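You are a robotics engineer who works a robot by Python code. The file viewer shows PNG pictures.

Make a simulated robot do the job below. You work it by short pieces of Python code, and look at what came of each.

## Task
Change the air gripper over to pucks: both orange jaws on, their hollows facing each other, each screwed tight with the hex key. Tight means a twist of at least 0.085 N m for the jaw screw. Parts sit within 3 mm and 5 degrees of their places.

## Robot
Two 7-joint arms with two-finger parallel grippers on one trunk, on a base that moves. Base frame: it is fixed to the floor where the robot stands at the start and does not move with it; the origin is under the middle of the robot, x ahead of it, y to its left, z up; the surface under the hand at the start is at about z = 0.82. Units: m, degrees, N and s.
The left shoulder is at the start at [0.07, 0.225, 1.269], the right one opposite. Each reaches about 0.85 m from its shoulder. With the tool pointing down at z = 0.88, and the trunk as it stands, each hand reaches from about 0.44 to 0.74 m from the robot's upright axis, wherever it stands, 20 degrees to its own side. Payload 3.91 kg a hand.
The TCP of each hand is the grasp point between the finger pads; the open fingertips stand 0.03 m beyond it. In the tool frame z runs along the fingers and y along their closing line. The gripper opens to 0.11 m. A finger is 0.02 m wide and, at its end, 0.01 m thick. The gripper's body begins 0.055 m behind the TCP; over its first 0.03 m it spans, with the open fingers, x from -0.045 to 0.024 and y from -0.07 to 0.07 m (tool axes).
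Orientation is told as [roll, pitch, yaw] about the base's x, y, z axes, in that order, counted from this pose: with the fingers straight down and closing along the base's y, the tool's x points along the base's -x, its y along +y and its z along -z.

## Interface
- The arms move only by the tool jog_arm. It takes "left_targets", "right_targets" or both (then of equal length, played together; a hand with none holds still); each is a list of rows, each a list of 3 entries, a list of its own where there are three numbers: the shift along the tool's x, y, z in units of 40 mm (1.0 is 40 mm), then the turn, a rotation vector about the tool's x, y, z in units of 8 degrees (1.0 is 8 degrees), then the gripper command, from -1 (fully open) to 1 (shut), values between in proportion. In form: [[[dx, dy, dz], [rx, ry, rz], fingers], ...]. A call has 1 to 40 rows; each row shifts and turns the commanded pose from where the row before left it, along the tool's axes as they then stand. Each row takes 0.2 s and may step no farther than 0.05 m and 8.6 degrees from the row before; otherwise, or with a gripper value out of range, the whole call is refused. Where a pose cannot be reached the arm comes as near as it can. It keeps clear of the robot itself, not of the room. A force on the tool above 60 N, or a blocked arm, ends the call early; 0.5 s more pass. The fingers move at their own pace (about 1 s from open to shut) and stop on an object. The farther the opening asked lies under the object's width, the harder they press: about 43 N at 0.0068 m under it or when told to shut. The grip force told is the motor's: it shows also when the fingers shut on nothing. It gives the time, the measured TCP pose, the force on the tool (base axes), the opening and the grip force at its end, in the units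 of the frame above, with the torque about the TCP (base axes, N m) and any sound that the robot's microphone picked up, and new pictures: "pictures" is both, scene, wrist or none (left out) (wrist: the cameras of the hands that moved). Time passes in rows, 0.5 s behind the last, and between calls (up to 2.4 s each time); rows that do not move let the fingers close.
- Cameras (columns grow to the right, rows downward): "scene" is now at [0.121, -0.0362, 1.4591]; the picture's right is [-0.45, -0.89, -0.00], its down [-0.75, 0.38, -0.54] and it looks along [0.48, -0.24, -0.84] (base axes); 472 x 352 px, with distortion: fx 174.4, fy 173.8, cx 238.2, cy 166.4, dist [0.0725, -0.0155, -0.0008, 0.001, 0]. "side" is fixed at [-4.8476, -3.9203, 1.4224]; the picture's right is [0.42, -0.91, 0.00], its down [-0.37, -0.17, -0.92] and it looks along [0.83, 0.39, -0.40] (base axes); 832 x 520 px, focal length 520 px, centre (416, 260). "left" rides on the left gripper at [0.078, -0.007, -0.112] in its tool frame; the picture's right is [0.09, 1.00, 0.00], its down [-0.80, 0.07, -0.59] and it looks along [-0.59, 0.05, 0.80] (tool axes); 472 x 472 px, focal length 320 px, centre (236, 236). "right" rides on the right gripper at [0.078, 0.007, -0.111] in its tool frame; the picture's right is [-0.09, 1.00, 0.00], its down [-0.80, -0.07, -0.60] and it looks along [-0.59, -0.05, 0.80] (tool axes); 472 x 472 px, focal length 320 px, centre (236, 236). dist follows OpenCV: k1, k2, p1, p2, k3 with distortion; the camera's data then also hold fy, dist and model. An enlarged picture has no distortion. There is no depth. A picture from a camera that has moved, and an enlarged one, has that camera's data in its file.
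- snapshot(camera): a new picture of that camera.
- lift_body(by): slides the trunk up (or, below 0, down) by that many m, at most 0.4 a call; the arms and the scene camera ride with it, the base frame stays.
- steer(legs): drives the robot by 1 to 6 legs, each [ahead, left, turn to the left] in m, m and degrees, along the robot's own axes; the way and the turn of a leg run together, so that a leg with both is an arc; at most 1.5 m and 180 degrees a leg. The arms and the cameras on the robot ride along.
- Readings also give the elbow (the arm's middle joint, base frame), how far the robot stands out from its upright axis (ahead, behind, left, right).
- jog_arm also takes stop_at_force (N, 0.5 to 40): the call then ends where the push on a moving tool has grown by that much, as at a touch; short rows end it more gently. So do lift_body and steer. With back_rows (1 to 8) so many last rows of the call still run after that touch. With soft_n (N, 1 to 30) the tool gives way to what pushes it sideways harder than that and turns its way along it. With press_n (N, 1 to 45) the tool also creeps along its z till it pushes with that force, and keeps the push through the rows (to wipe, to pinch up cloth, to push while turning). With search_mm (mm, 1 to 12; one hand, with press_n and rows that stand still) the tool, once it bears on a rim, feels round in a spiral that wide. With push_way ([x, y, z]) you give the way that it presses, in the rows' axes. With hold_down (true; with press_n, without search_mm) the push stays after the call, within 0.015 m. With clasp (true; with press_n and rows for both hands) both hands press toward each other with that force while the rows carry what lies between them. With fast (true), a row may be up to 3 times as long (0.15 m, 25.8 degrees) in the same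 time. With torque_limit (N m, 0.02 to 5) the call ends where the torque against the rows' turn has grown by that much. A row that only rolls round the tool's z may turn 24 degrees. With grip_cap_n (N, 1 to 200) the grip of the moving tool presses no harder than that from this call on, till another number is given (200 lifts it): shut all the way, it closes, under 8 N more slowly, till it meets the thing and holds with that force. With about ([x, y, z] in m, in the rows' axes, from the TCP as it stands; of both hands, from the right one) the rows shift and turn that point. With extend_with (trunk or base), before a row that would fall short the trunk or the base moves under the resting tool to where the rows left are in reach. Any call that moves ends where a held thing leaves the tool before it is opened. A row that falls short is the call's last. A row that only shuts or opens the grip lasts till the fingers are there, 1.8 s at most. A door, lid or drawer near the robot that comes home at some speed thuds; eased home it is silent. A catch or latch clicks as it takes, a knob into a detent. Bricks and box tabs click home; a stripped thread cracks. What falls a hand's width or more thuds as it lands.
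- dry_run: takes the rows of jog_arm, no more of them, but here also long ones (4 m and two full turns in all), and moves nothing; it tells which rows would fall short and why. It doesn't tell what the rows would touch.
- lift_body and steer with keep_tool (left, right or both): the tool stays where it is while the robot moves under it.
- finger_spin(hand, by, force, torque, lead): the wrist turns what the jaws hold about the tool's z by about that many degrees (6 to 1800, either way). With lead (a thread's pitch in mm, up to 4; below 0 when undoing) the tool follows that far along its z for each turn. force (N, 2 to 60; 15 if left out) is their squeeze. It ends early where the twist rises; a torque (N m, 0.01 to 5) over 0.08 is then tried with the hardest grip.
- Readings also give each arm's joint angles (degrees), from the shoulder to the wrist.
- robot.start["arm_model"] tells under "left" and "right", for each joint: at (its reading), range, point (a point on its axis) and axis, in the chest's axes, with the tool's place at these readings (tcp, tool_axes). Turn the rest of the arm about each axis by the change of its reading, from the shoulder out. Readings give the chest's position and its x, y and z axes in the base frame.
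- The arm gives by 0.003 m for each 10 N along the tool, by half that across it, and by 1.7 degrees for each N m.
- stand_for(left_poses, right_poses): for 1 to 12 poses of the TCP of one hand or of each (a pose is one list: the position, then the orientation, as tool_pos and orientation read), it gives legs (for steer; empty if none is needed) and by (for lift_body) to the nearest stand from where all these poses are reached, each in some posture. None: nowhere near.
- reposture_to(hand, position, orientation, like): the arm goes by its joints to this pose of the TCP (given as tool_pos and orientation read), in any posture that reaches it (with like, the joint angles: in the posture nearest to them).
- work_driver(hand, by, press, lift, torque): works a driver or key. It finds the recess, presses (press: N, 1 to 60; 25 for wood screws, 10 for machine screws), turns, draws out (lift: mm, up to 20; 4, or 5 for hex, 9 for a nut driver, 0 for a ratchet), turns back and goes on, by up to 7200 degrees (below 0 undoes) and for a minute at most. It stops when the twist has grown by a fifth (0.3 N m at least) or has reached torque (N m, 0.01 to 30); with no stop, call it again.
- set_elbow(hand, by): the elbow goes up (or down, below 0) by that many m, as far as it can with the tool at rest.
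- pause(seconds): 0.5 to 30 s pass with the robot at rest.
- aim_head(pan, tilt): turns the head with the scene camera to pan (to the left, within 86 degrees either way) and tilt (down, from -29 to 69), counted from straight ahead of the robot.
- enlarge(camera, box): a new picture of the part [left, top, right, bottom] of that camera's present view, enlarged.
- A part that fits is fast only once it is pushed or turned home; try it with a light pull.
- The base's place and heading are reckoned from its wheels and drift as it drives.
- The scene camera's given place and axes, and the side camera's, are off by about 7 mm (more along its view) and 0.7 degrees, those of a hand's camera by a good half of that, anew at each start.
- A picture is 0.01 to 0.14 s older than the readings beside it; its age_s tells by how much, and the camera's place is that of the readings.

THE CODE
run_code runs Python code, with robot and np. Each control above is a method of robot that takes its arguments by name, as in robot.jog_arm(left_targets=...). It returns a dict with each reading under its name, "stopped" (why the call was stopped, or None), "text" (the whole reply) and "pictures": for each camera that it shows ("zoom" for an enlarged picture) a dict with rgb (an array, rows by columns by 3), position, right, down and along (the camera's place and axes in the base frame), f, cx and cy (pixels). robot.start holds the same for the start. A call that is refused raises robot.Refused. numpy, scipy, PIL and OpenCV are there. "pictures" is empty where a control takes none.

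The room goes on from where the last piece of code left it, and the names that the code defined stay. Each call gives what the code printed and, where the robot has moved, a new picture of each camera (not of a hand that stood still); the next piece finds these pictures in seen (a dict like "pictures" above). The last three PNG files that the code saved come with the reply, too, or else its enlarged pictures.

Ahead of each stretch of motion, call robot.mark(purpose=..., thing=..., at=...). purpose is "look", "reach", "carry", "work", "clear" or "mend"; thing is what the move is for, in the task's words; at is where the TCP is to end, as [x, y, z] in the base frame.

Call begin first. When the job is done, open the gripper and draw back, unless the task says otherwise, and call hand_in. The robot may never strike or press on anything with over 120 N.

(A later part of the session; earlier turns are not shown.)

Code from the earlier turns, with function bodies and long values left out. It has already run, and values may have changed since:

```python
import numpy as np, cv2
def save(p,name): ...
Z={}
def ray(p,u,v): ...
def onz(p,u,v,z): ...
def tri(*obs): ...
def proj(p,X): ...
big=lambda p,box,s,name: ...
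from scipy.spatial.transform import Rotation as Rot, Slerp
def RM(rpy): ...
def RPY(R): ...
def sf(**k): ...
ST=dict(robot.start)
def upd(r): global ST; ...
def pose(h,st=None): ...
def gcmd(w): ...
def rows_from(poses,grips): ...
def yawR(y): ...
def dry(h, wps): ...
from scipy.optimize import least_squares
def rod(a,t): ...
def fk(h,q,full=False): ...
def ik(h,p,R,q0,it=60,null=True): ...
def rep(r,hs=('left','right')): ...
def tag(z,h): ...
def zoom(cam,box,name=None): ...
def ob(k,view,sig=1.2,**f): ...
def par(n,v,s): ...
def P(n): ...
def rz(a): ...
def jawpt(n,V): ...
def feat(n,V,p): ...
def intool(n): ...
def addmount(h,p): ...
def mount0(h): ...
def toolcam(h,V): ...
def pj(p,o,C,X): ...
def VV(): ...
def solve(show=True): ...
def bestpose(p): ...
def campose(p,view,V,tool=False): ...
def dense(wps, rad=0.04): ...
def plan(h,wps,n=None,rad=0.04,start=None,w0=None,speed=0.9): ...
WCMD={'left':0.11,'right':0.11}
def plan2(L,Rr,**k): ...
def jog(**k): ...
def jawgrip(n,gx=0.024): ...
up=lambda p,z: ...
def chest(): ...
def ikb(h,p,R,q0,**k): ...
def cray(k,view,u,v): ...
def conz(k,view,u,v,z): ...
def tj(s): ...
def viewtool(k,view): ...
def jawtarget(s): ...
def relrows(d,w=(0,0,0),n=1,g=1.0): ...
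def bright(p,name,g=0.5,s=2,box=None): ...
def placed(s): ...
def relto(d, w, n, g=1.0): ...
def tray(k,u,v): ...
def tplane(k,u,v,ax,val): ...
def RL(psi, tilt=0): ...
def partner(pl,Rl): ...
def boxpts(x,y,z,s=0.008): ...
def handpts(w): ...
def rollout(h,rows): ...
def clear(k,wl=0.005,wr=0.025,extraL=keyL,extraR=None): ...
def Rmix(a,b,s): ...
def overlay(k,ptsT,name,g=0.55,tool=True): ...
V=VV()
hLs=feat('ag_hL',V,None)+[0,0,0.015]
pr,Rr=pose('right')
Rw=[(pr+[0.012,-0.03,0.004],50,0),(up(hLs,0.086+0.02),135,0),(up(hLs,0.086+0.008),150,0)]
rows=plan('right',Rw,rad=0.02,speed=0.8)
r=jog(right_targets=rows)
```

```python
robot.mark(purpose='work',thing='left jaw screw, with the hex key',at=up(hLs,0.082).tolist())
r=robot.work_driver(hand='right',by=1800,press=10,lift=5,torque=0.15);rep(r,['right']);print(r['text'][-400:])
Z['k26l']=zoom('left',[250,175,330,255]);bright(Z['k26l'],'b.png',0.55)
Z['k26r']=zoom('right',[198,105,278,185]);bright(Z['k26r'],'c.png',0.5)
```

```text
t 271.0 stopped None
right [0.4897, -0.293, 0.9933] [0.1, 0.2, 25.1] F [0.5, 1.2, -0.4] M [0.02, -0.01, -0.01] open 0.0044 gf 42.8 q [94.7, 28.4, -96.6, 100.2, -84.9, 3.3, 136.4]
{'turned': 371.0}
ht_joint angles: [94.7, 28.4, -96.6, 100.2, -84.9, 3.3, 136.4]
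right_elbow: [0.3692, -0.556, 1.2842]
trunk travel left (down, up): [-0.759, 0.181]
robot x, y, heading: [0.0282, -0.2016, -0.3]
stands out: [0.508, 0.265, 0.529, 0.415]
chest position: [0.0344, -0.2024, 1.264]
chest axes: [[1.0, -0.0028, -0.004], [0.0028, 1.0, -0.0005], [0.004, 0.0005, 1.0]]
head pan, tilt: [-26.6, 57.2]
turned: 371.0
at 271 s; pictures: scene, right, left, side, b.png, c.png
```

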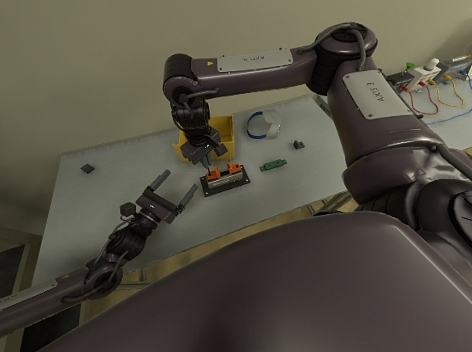

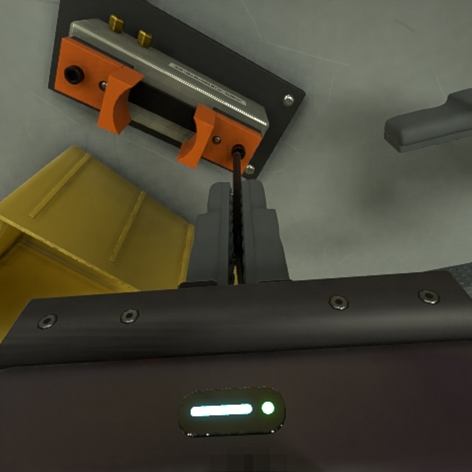

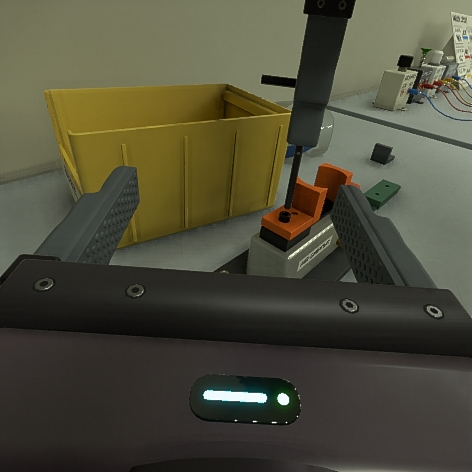

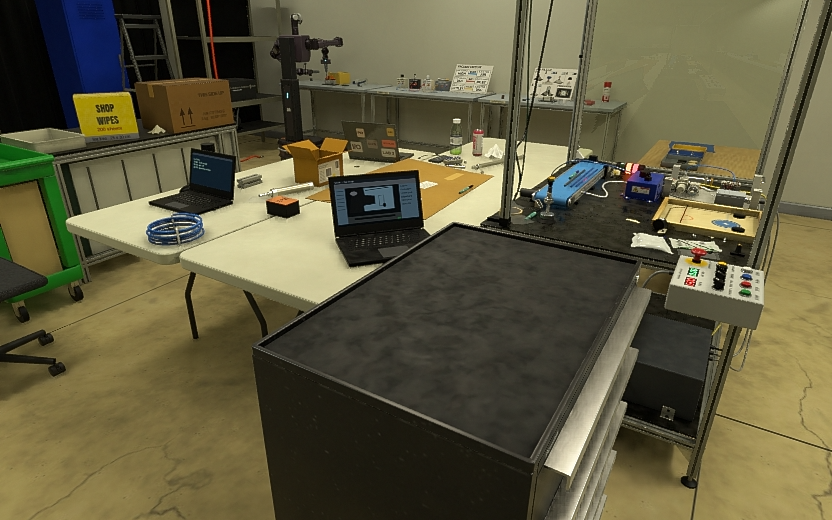

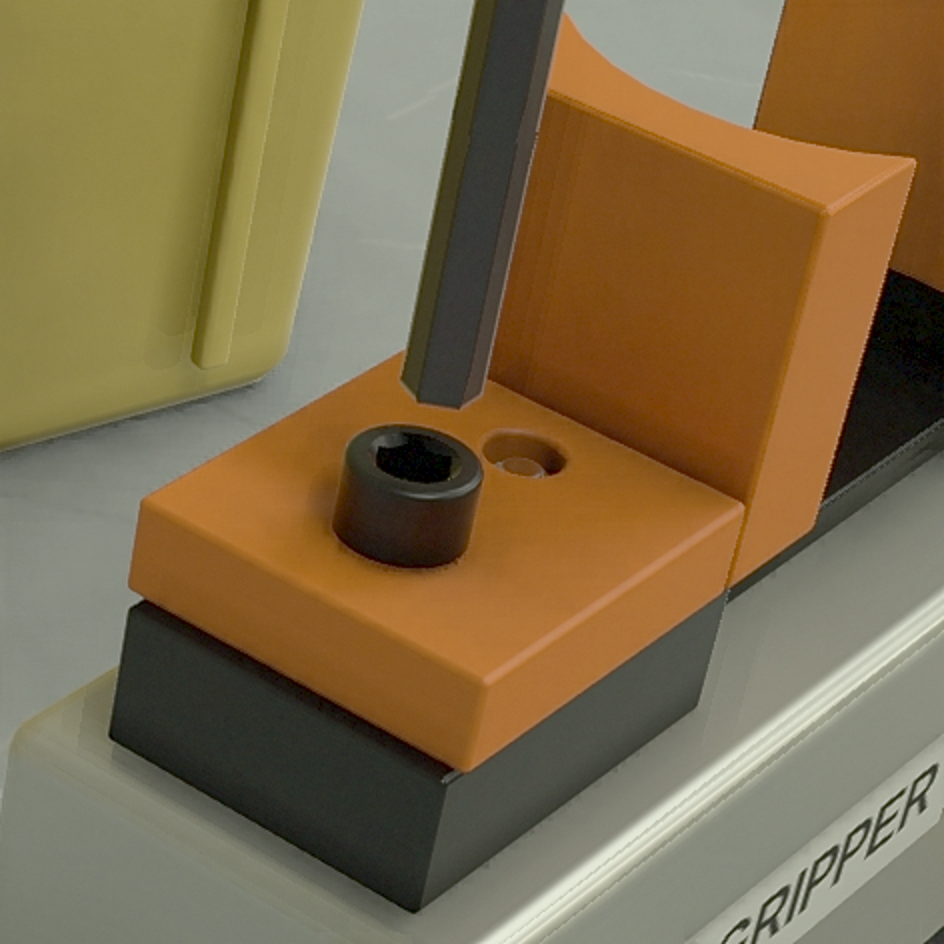

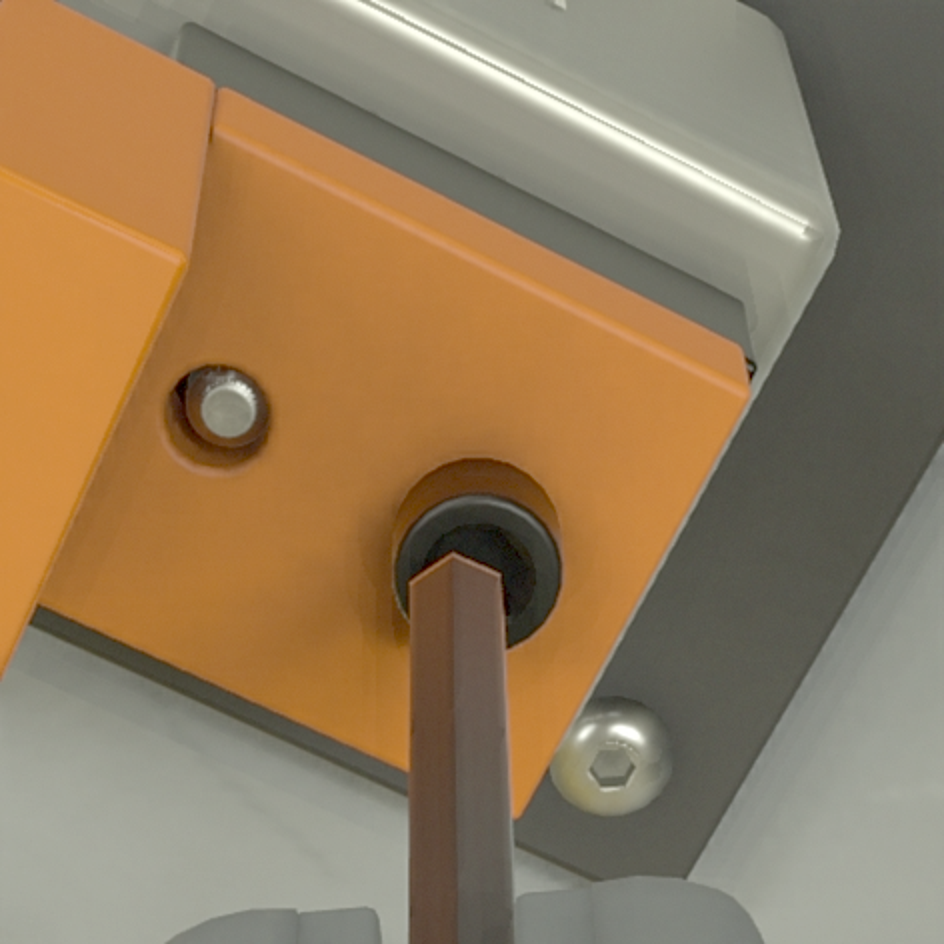

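```python
def headheight(k,corners,head,jaw='pjl'):
    # small camera re-aim from the jaw's corners, then the head's top on the screw's axis
    p=Z[k];V=VV();o,C=campose(p,None,V)
    X=np.array([feat(jaw+'_'+n,V,None) for n in corners]);uv=np.array(list(corners.values()))/2
    s=least_squares(lambda e:np.r_[(pj(p,o+e[:3],C@Rot.from_rotvec(e[3:]).as_matrix(),X)-uv).ravel(),e[:3]/0.002,e[3:]/0.005],np.zeros(6))
    o2=o+s.x[:3];C2=C@Rot.from_rotvec(s.x[3:]).as_matrix()
    d=C2@np.array([(head[0]/2-p['cx'])/p['f'],(head[1]/2-p['cy'])/p['f'],1]);h=feat('ag_hL' if jaw=='pjl' else 'ag_hR',V,None)
    t=(h[:2]-o2[:2])@d[:2]/(d[:2]@d[:2]);Q=o2+t*d
    return Q[2]-feat(jaw+'_sh',V,None)[2],Q[:2]-h[:2],np.abs(s.fun[:2*len(X)]).max()
print(headheight('scL24',dict(blT=(135,499),brT=(479,680),wrT=(738,503),wlT=(410,345),wlH=(467,60),wrH=(817,212),frH=(909,159),flH=(560,13)),(411,436)))
print(headheight('k26l',dict(blT=(141,500),brT=(485,681),wrT=(743,504),wrH=(823,212),frH=(916,159)),(413,456)))
tp,tR=viewtool('k26r',None)
tipT=tplane('k26r',456/2,602/2,2,0.086);sock=tplane('k26r',479/2,573/2,2,0.0915);print(tipT,sock,tp+tR@sock)
tp5,tR5=viewtool('k25r',None);print(tplane('k25r',455/2,572/2,2,0.0915),tp5,tp)
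```

```text
(np.float64(0.008501530027182014), array([0.0002, 0.0001]), np.float64(1.3467617137466732))
(np.float64(0.0068921779010586715), array([0.0002, 0.0001]), np.float64(1.7883845212702454))
[0.0004 0.0001 0.086 ] [-0.0003  0.0014  0.0915] [ 0.4889 -0.2917  0.9016]
[-0.0001  0.0001  0.0915] [ 0.49   -0.2908  0.9946] [ 0.4897 -0.2931  0.9931]
at 271 s; pictures: none, as the robot has not moved
```

```python
r=jog(right_targets=relrows([0,0,0],[0,0,-120],n=6))
Z['k27l']=zoom('left',[250,175,330,255]);bright(Z['k27l'],'b.png',0.55)
Z['k27r']=zoom('right',[198,105,278,185]);bright(Z['k27r'],'c.png',0.5)
```

```text
t 272.7 stopped None
right [0.4894, -0.2919, 0.9947] [0.0, 0.0, 144.8] F [0.7, -0.4, -0.4] M [0.0, 0.0, 0.0] open 0.0044 gf 42.7 q [114.0, 22.9, -120.7, 104.3, -64.5, 16.1, 24.0]
{"right joints allow a turn about the tool's z of": [150.0, -210.0]}
at 273 s; pictures: scene, right, left, side, b.png, c.png
```

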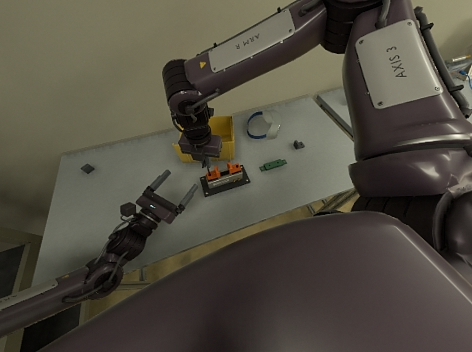

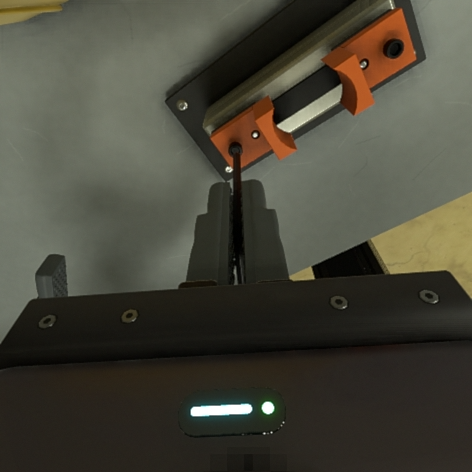

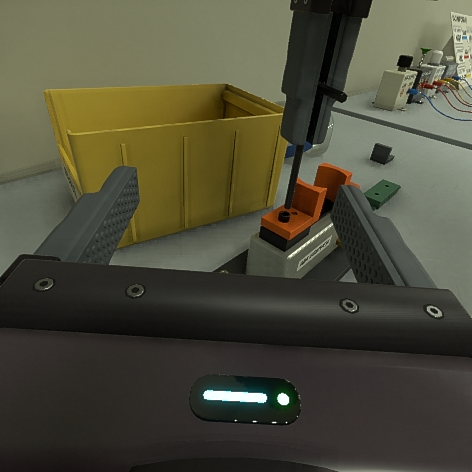

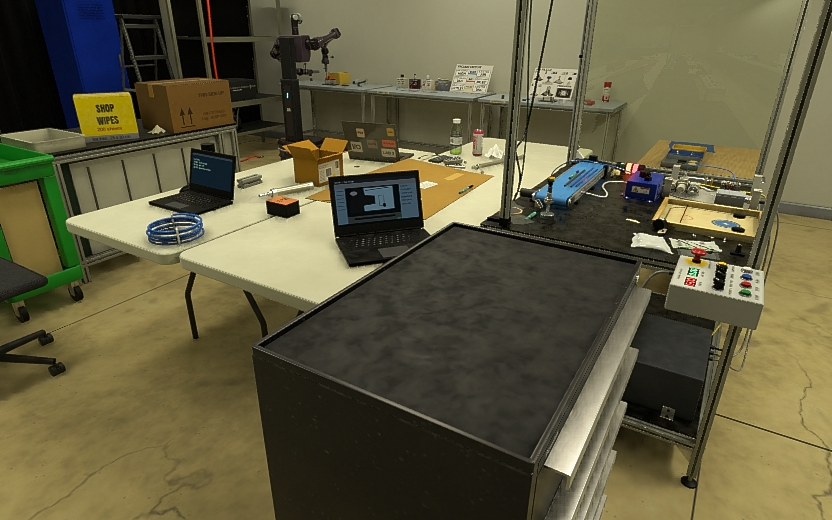

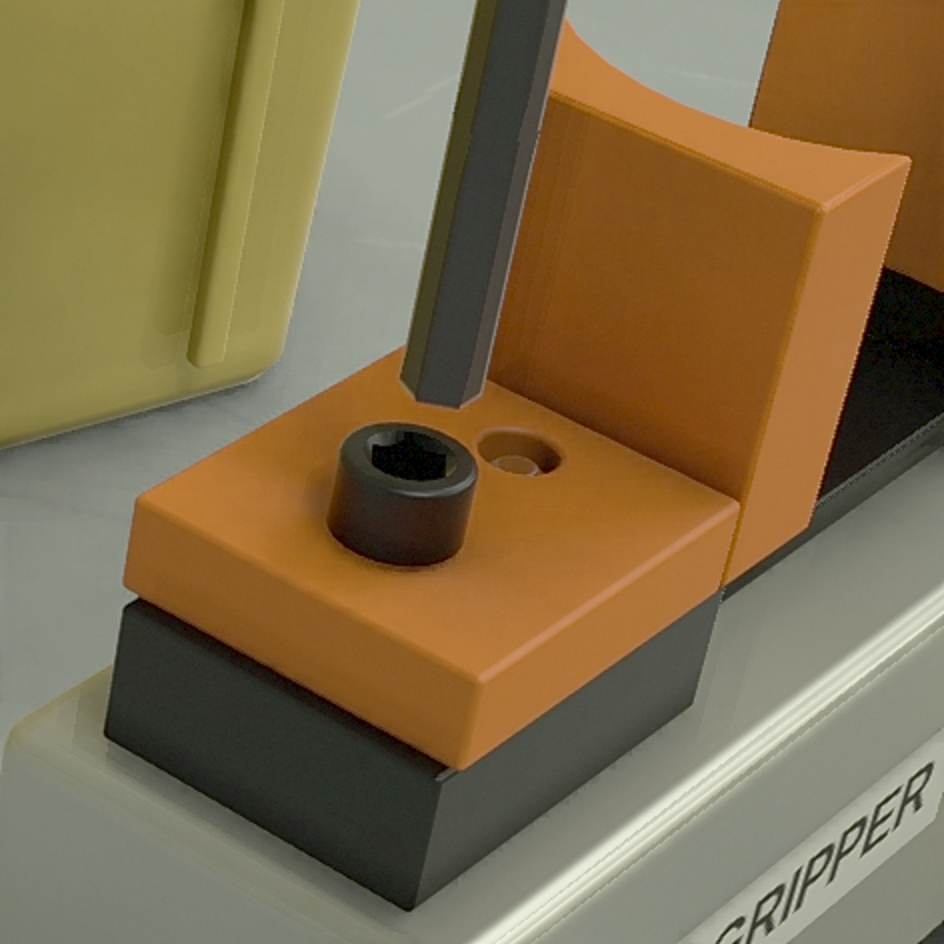

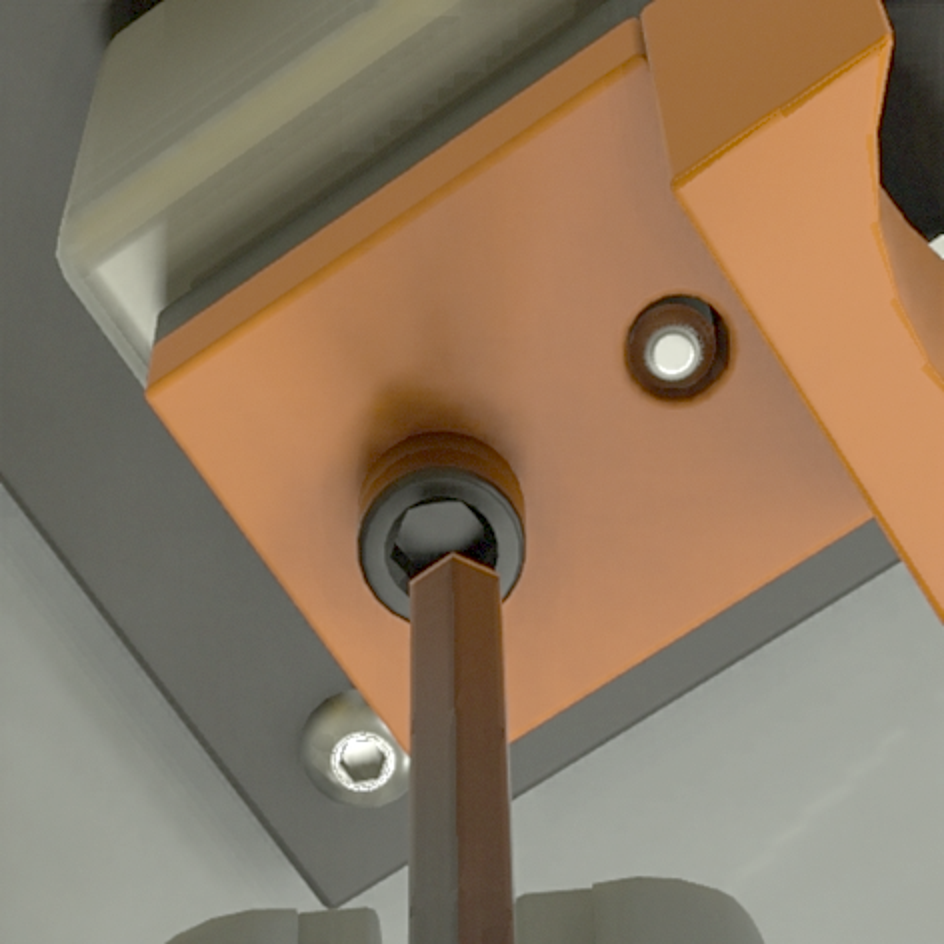

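```python
r=jog(right_targets=relto([0.0009,-0.0011,0.001],[0,0,-22.5],3))
r=robot.work_driver(hand='right',by=1800,press=10,lift=5,torque=0.15);rep(r,['right']);print(r['text'][-300:])
Z['k28l']=zoom('left',[250,175,330,255]);bright(Z['k28l'],'b.png',0.55)
Z['k28r']=zoom('right',[198,105,278,185]);bright(Z['k28r'],'c.png',0.5)
```

```text
t 273.8 stopped None
right [0.4905, -0.2914, 0.9925] [0.4, -0.2, 167.6] F [0.7, -0.3, -0.2] M [-0.01, -0.03, 0.01] open 0.0044 gf 42.9 q [115.6, 21.5, -123.2, 103.8, -62.3, 17.7, 1.8]
{"right joints allow a turn about the tool's z of": [170.0, -180.0]}
t 323.9 stopped the twist has grown
right [0.4892, -0.2904, 0.9832] [0.0, -0.4, -108.9] F [-0.5, 0.9, 2.2] M [-0.03, 0.06, -0.02] open 0.0044 gf 42.9 q [112.9, 22.2, -121.2, 103.3, -64.0, 15.5, -82.4]
{'turned': 67.0}
 [-0.758, 0.182]
robot x, y, heading: [0.0282, -0.2016, -0.3]
stands out: [0.522, 0.265, 0.529, 0.394]
chest position: [0.0341, -0.2016, 1.263]
chest axes: [[1.0, -0.0027, -0.0034], [0.0027, 1.0, -0.0008], [0.0034, 0.0008, 1.0]]
head pan, tilt: [-26.6, 57.2]
turned: 67.0
stopped: the twist has grown
at 324 s; pictures: scene, right, left, side, b.png, c.png
```

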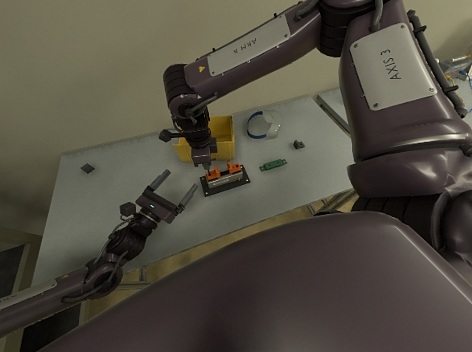

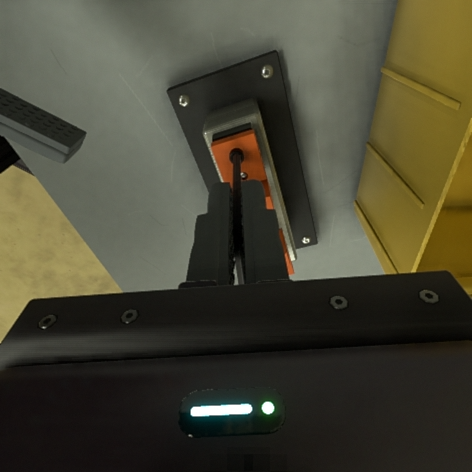

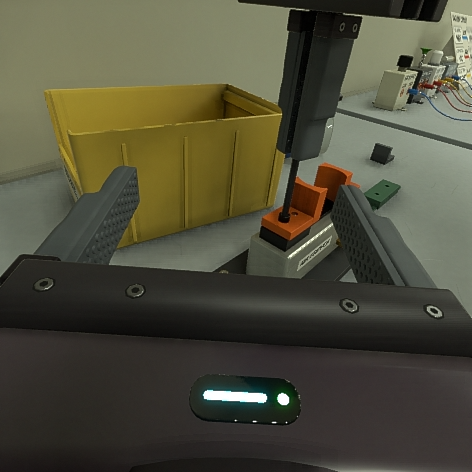

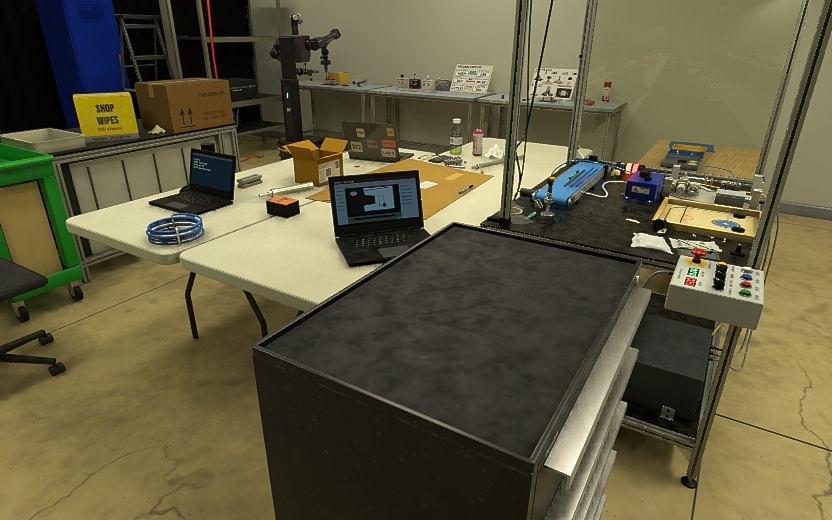

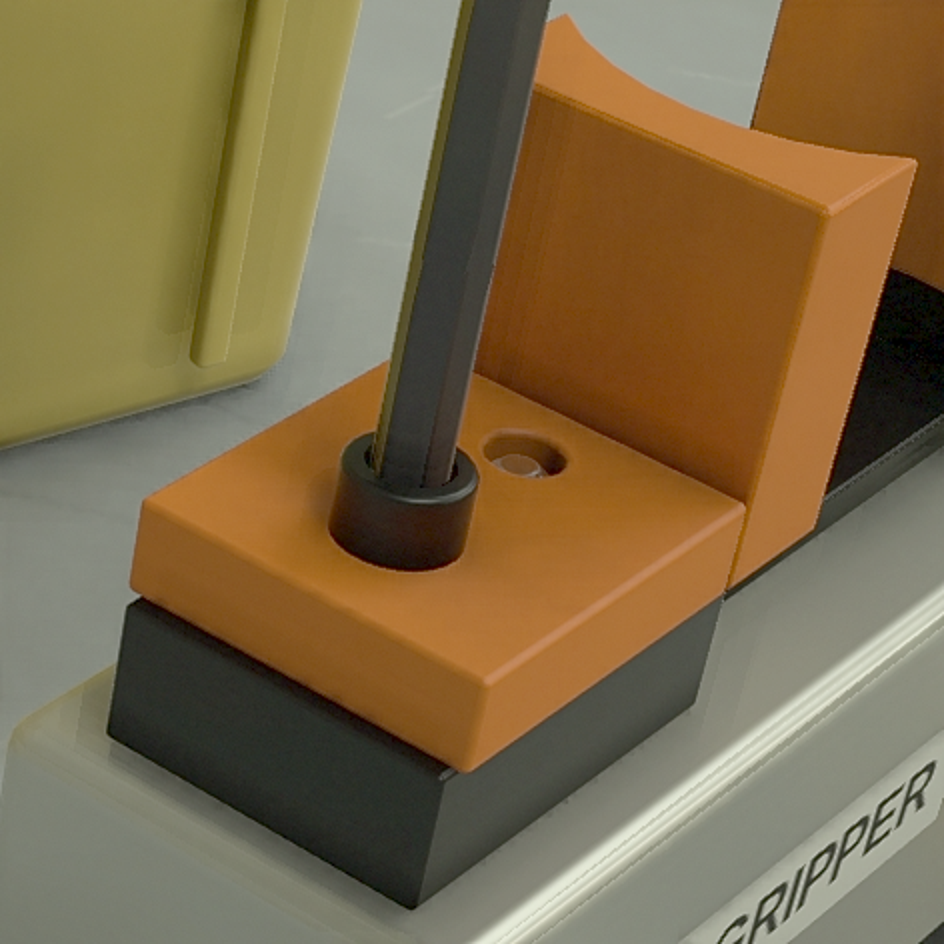

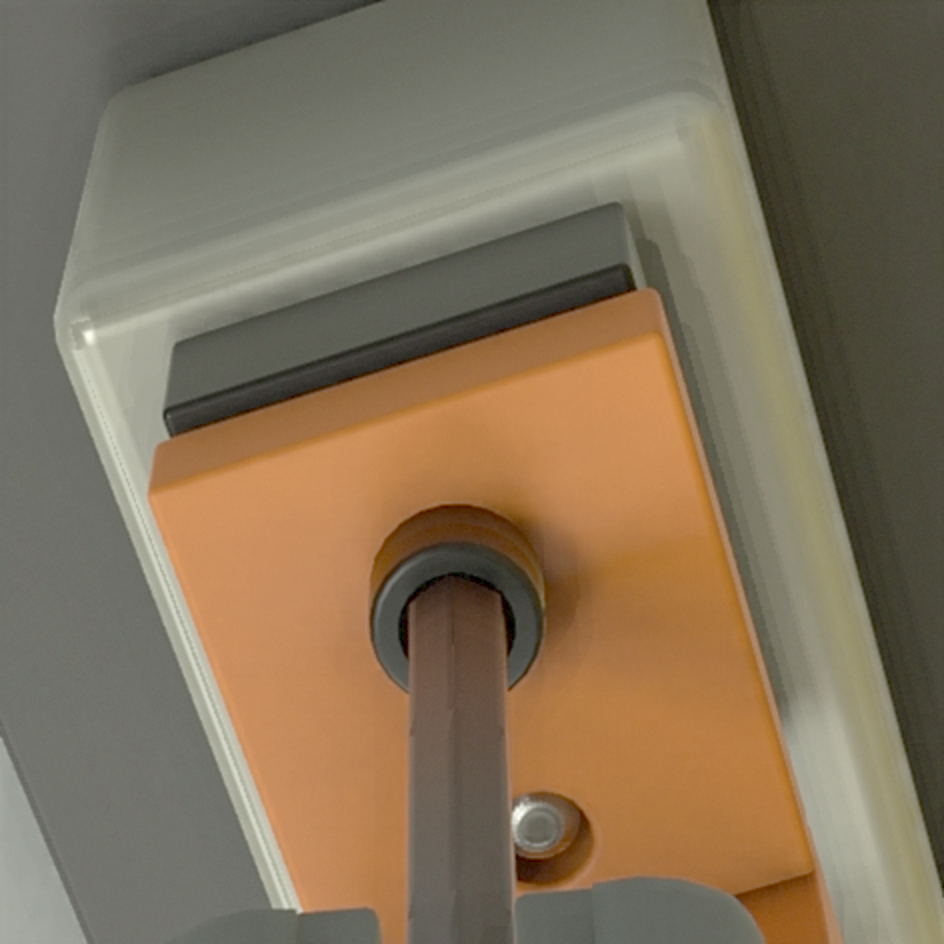

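```python
print(headheight('k28l',dict(blT=(143,500),brT=(486,682),wrT=(745,505),wrH=(824,213),frH=(917,160)),(410,464)))
y0=r['right_orientation'][2]
r=jog(right_targets=relrows([0,0,0],[0,0,14],n=14),torque_limit=0.14)
print('turn',y0-r['right_orientation'][2]);print(r['text'][-300:])
Z['k29r']=zoom('right',[198,105,278,185]);bright(Z['k29r'],'c.png',0.5)
```

```text
(np.float64(0.006244204543133791), array([0.0004, 0.0001]), np.float64(1.682371379684355))
t 325.5 stopped stopped in row 6 (right hand): the torque grew by the amount asked; the commanded pose is now the measured one
right [0.489, -0.2904, 0.9831] [0.0, -0.2, -113.3] F [0.3, 0.3, -0.6] M [-0.01, -0.03, 0.04] open 0.0044 gf 42.9 q [112.4, 22.6, -120.5, 103.5, -64.6, 14.9, -78.1]
{"right joints allow a turn about the tool's z of": [250.0, -100.0], 'stopped in row 6 (right hand)': 'the torque grew by the amount asked; the commanded pose is now the measured one'}
turn 4.3999999999999915
ut: [0.521, 0.265, 0.529, 0.396]
chest position: [0.0355, -0.2027, 1.2631]
chest axes: [[1.0, -0.0028, -0.0041], [0.0028, 1.0, -0.0006], [0.0041, 0.0006, 1.0]]
head pan, tilt: [-26.6, 57.2]
stopped in row 6 (right hand): the torque grew by the amount asked; the commanded pose is now the measured one
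at 326 s; pictures: scene, right, left, side, c.png
```

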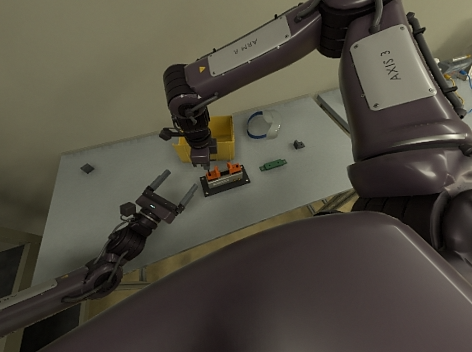

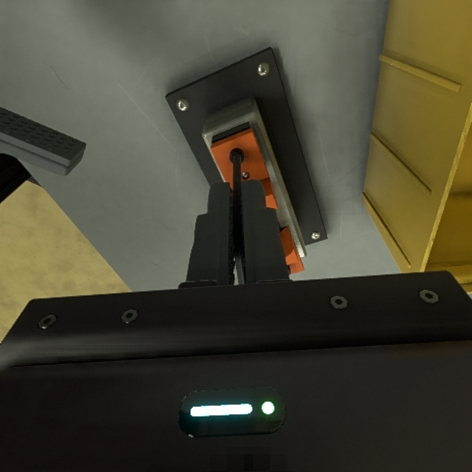

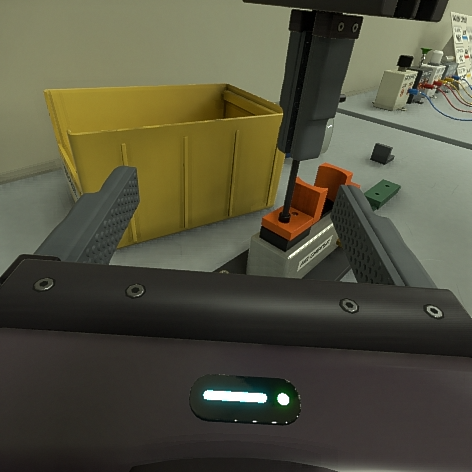

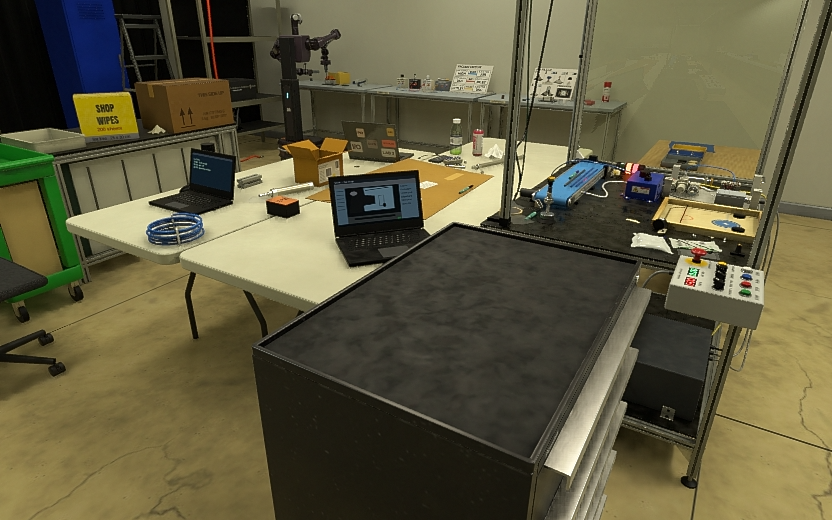

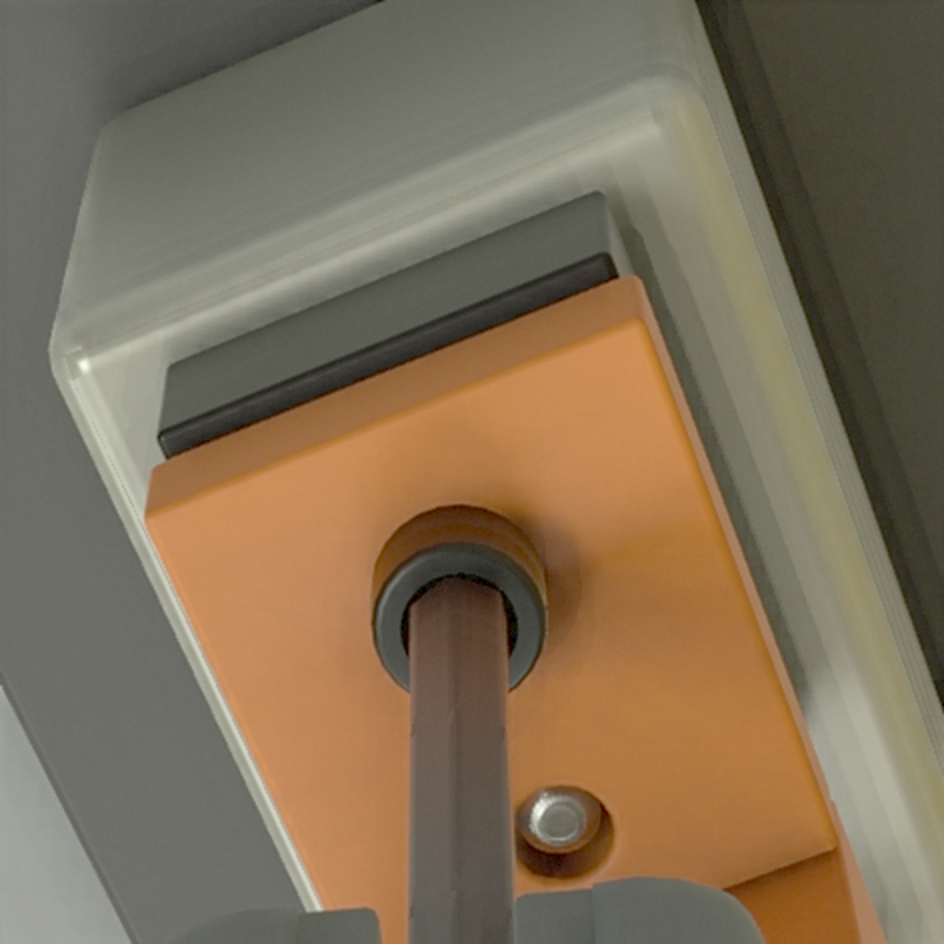

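```python
V=VV();hRs=feat('ag_hR',V,None)+[0,0,0.016]
robot.mark(purpose='carry',thing='hex key',at=up(hRs,0.092).tolist())
pr,Rr=pose('right');yy=RPY(Rr)[2]
Rw=[(up(pr,0.012),yy+1.5,0),(up(pr,0.042),yy-4,0),(up(hRs,0.086+0.037),178,0),(up(hRs,0.086+0.006),171.8,0)]
rows=plan('right',Rw,rad=0.012,speed=0.6)
ro=rollout('right',rows);print(len(rows),robot.dry_run(right_targets=rows)['text']);print(np.array([p+R@[0,0,0.086] for p,R in ro]))
```

```text
18 every row is in reach
[[ 0.4889 -0.2907  0.8971]
 [ 0.489  -0.2904  0.909 ]
 [ 0.489  -0.2904  0.9287]
 [ 0.4884 -0.2955  0.9391]
 [ 0.4875 -0.3037  0.9391]
 [ 0.4866 -0.3119  0.939 ]
 [ 0.4856 -0.3201  0.939 ]
 [ 0.4847 -0.3283  0.939 ]
 [ 0.4838 -0.3365  0.9389]
 [ 0.4828 -0.3447  0.9389]
 [ 0.4819 -0.3529  0.9389]
 [ 0.481  -0.3611  0.9389]
 [ 0.4801 -0.3693  0.9388]
 [ 0.4791 -0.3775  0.9388]
 [ 0.4782 -0.3854  0.9388]
 [ 0.4773 -0.3936  0.9387]
 [ 0.4768 -0.3978  0.93  ]
 [ 0.4768 -0.3978  0.9155]
 [ 0.4768 -0.3978  0.9077]]
at 326 s; pictures: scene, side
```

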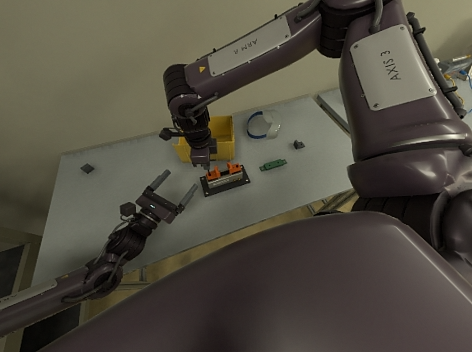

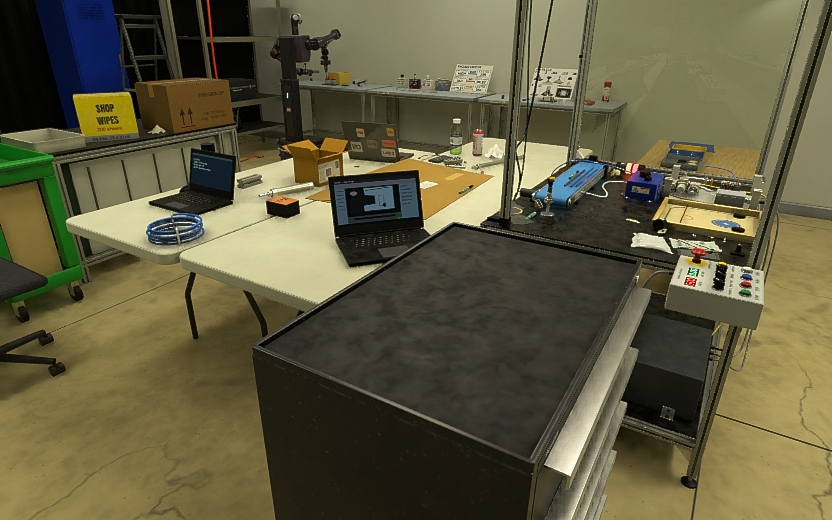

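```python
first=relrows([0,0,-0.003],[0,0,-0.6])+relrows([0,0,-0.007])
st=rollout('right',first)[-1]
Rw=[(up(pr,0.04),yy-2,0),(up(hRs,0.086+0.035),233,0),(up(hRs,0.086+0.0055),231.8,0)]
rows=first+plan('right',Rw,rad=0.012,speed=0.45,start=st)
ro=rollout('right',rows);print(len(rows),robot.dry_run(right_targets=rows)['text']);print(np.array([p+R@[0,0,0.086] for p,R in ro]))
r=jog(right_targets=rows)
Z['k30l']=zoom('left',[250,175,330,255]);bright(Z['k30l'],'b.png',0.55)
Z['k30r']=zoom('right',[198,105,278,185]);bright(Z['k30r'],'c.png',0.5)
Z['k30s']=zoom('scene',[215,150,259,183]);bright(Z['k30s'],'a.png',0.6)
```

```text
12 every row is in reach
[[ 0.4889 -0.2907  0.8971]
 [ 0.4889 -0.2907  0.9001]
 [ 0.4889 -0.2906  0.9071]
 [ 0.4889 -0.2906  0.9151]
 [ 0.4889 -0.2913  0.9303]
 [ 0.4873 -0.3053  0.937 ]
 [ 0.4848 -0.3272  0.937 ]
 [ 0.4825 -0.3481  0.9369]
 [ 0.4801 -0.369   0.9368]
 [ 0.4778 -0.3895  0.9363]
 [ 0.4768 -0.3978  0.9265]
 [ 0.4768 -0.3978  0.9133]
 [ 0.4768 -0.3978  0.9072]]
t 329.0 stopped None
right [0.4786, -0.3977, 0.9944] [0.0, 0.2, -128.0] F [0.1, 0.1, -0.2] M [-0.05, -0.02, 0.0] open 0.0044 gf 42.8 q [117.1, 41.8, -124.5, 111.7, -68.0, 12.7, -75.7]
{"right joints allow a turn about the tool's z of": [250.0, -100.0]}
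at 329 s; pictures: scene, right, left, side, b.png, c.png, a.png
```

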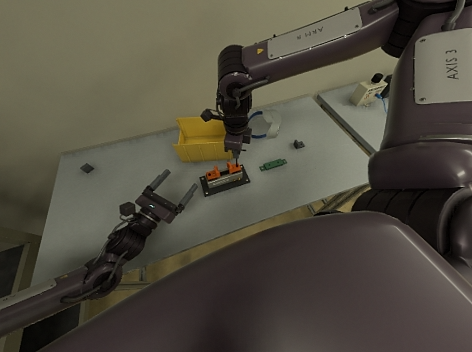

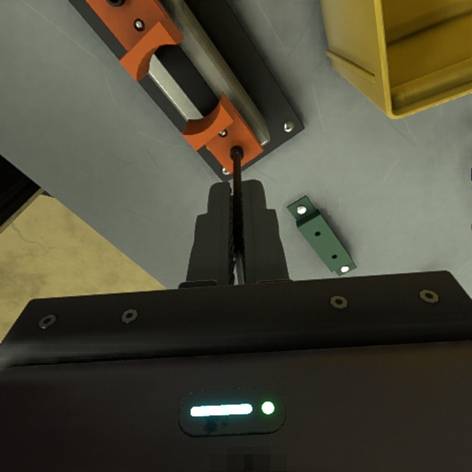

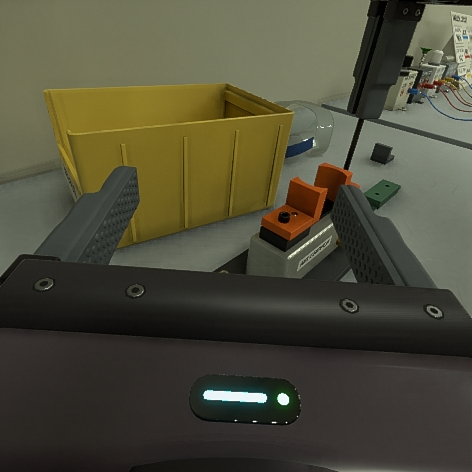

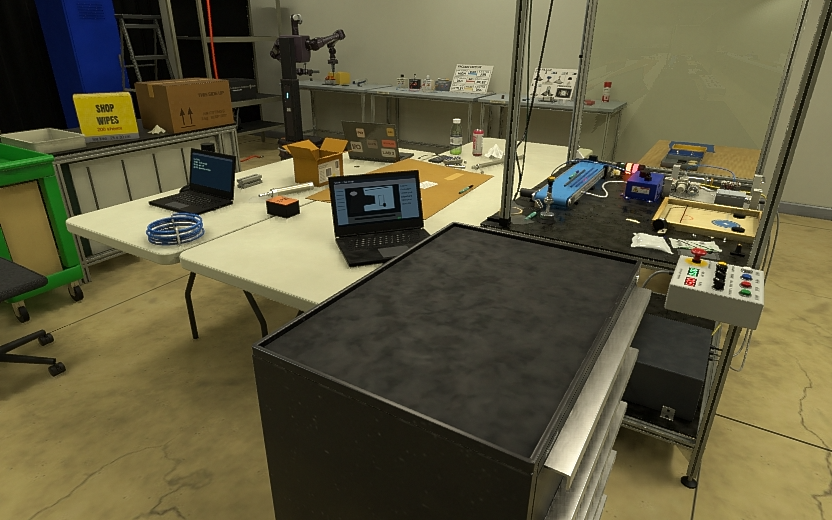

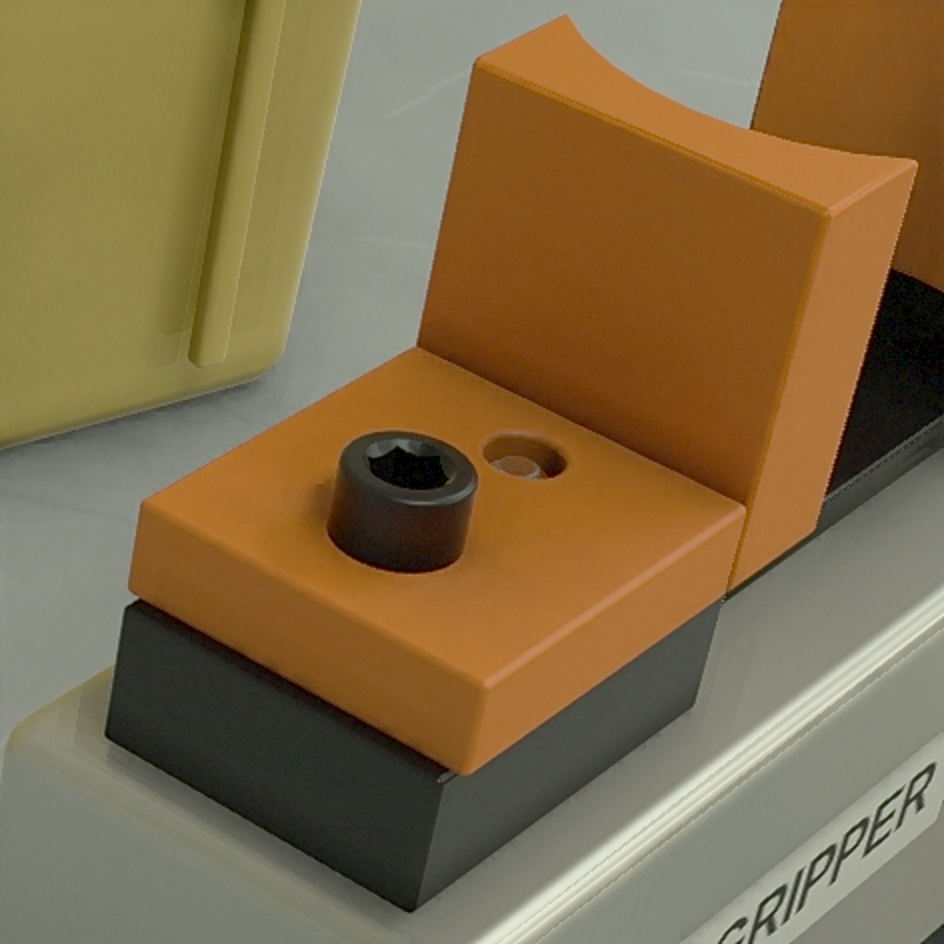

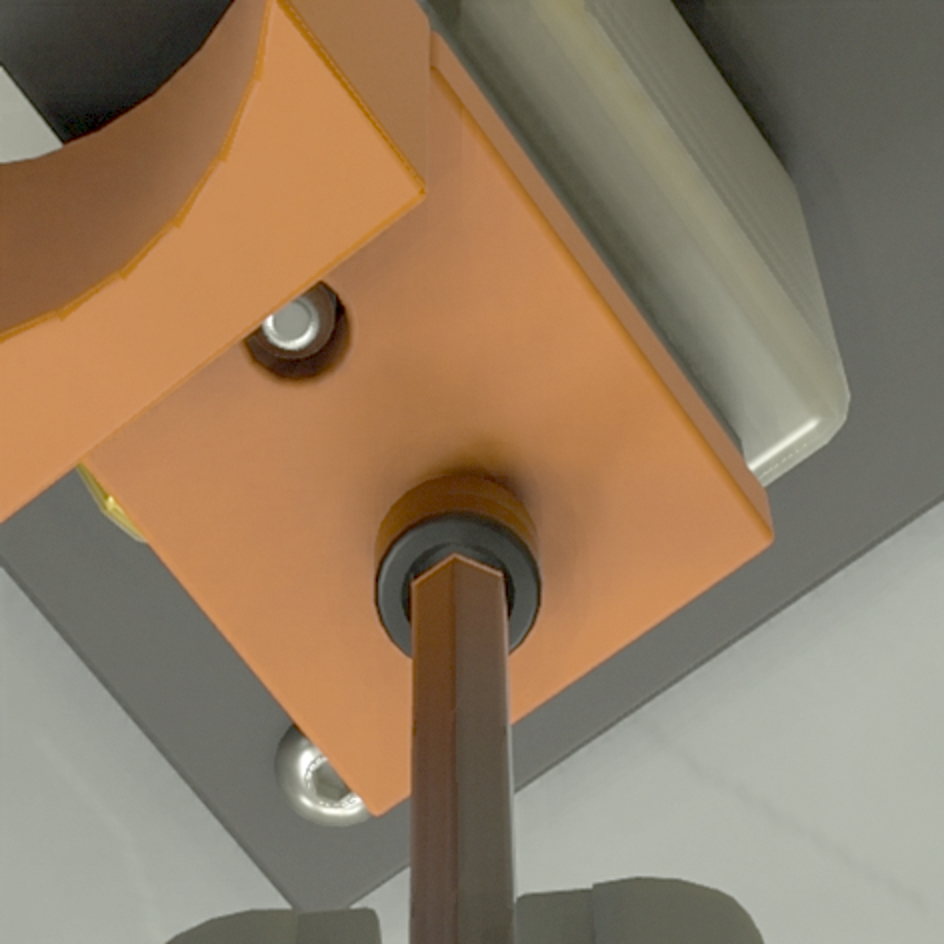

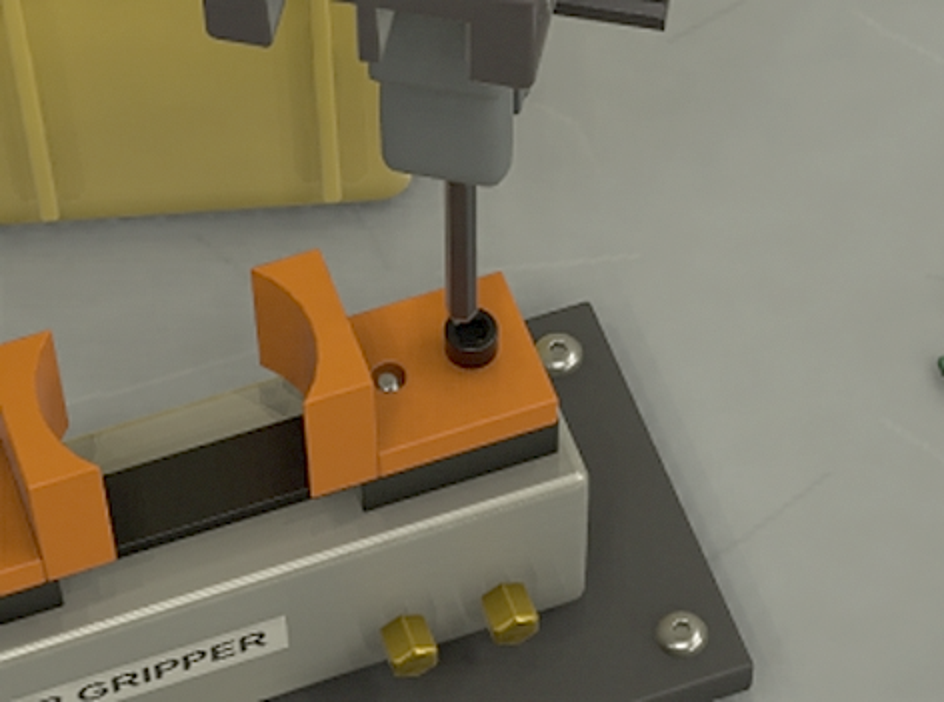

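```python
robot.mark(purpose='work',thing='right jaw screw, with the hex key',at=up(hRs,0.081).tolist())
r=jog(right_targets=relrows([-0.0015,0.0001,0.001],n=1))
r=robot.work_driver(hand='right',by=1800,press=10,lift=5,torque=0.15);rep(r,['right']);print(r['text'][-200:])
Z['k31r']=zoom('right',[198,105,278,185]);bright(Z['k31r'],'c.png',0.5)
Z['k31s']=zoom('scene',[215,150,259,183]);bright(Z['k31s'],'a.png',0.6)
```

```text
t 329.6 stopped None
right [0.4768, -0.3985, 0.9934] [0.0, 0.2, -128.0] F [0.4, 0.2, 0.6] M [0.02, 0.01, 0.0] open 0.0044 gf 42.9 q [117.0, 42.1, -124.7, 111.9, -67.8, 12.5, -76.0]
{"right joints allow a turn about the tool's z of": [250.0, -100.0]}
t 391.2 stopped None
right [0.4742, -0.3989, 0.9934] [0.1, -0.2, 19.4] F [-0.5, -0.3, -0.9] M [0.0, 0.0, 0.03] open 0.0044 gf 42.6 q [96.4, 47.9, -98.4, 109.8, -84.9, 2.6, 132.2]
{'turned': 381.0}
nds out: [0.501, 0.265, 0.528, 0.503]
chest position: [0.034, -0.2032, 1.2611]
chest axes: [[1.0, -0.0028, -0.0037], [0.0028, 1.0, 0.0], [0.0037, 0.0, 1.0]]
head pan, tilt: [-26.6, 57.2]
turned: 381.0
at 391 s; pictures: scene, right, left, side, c.png, a.png
```

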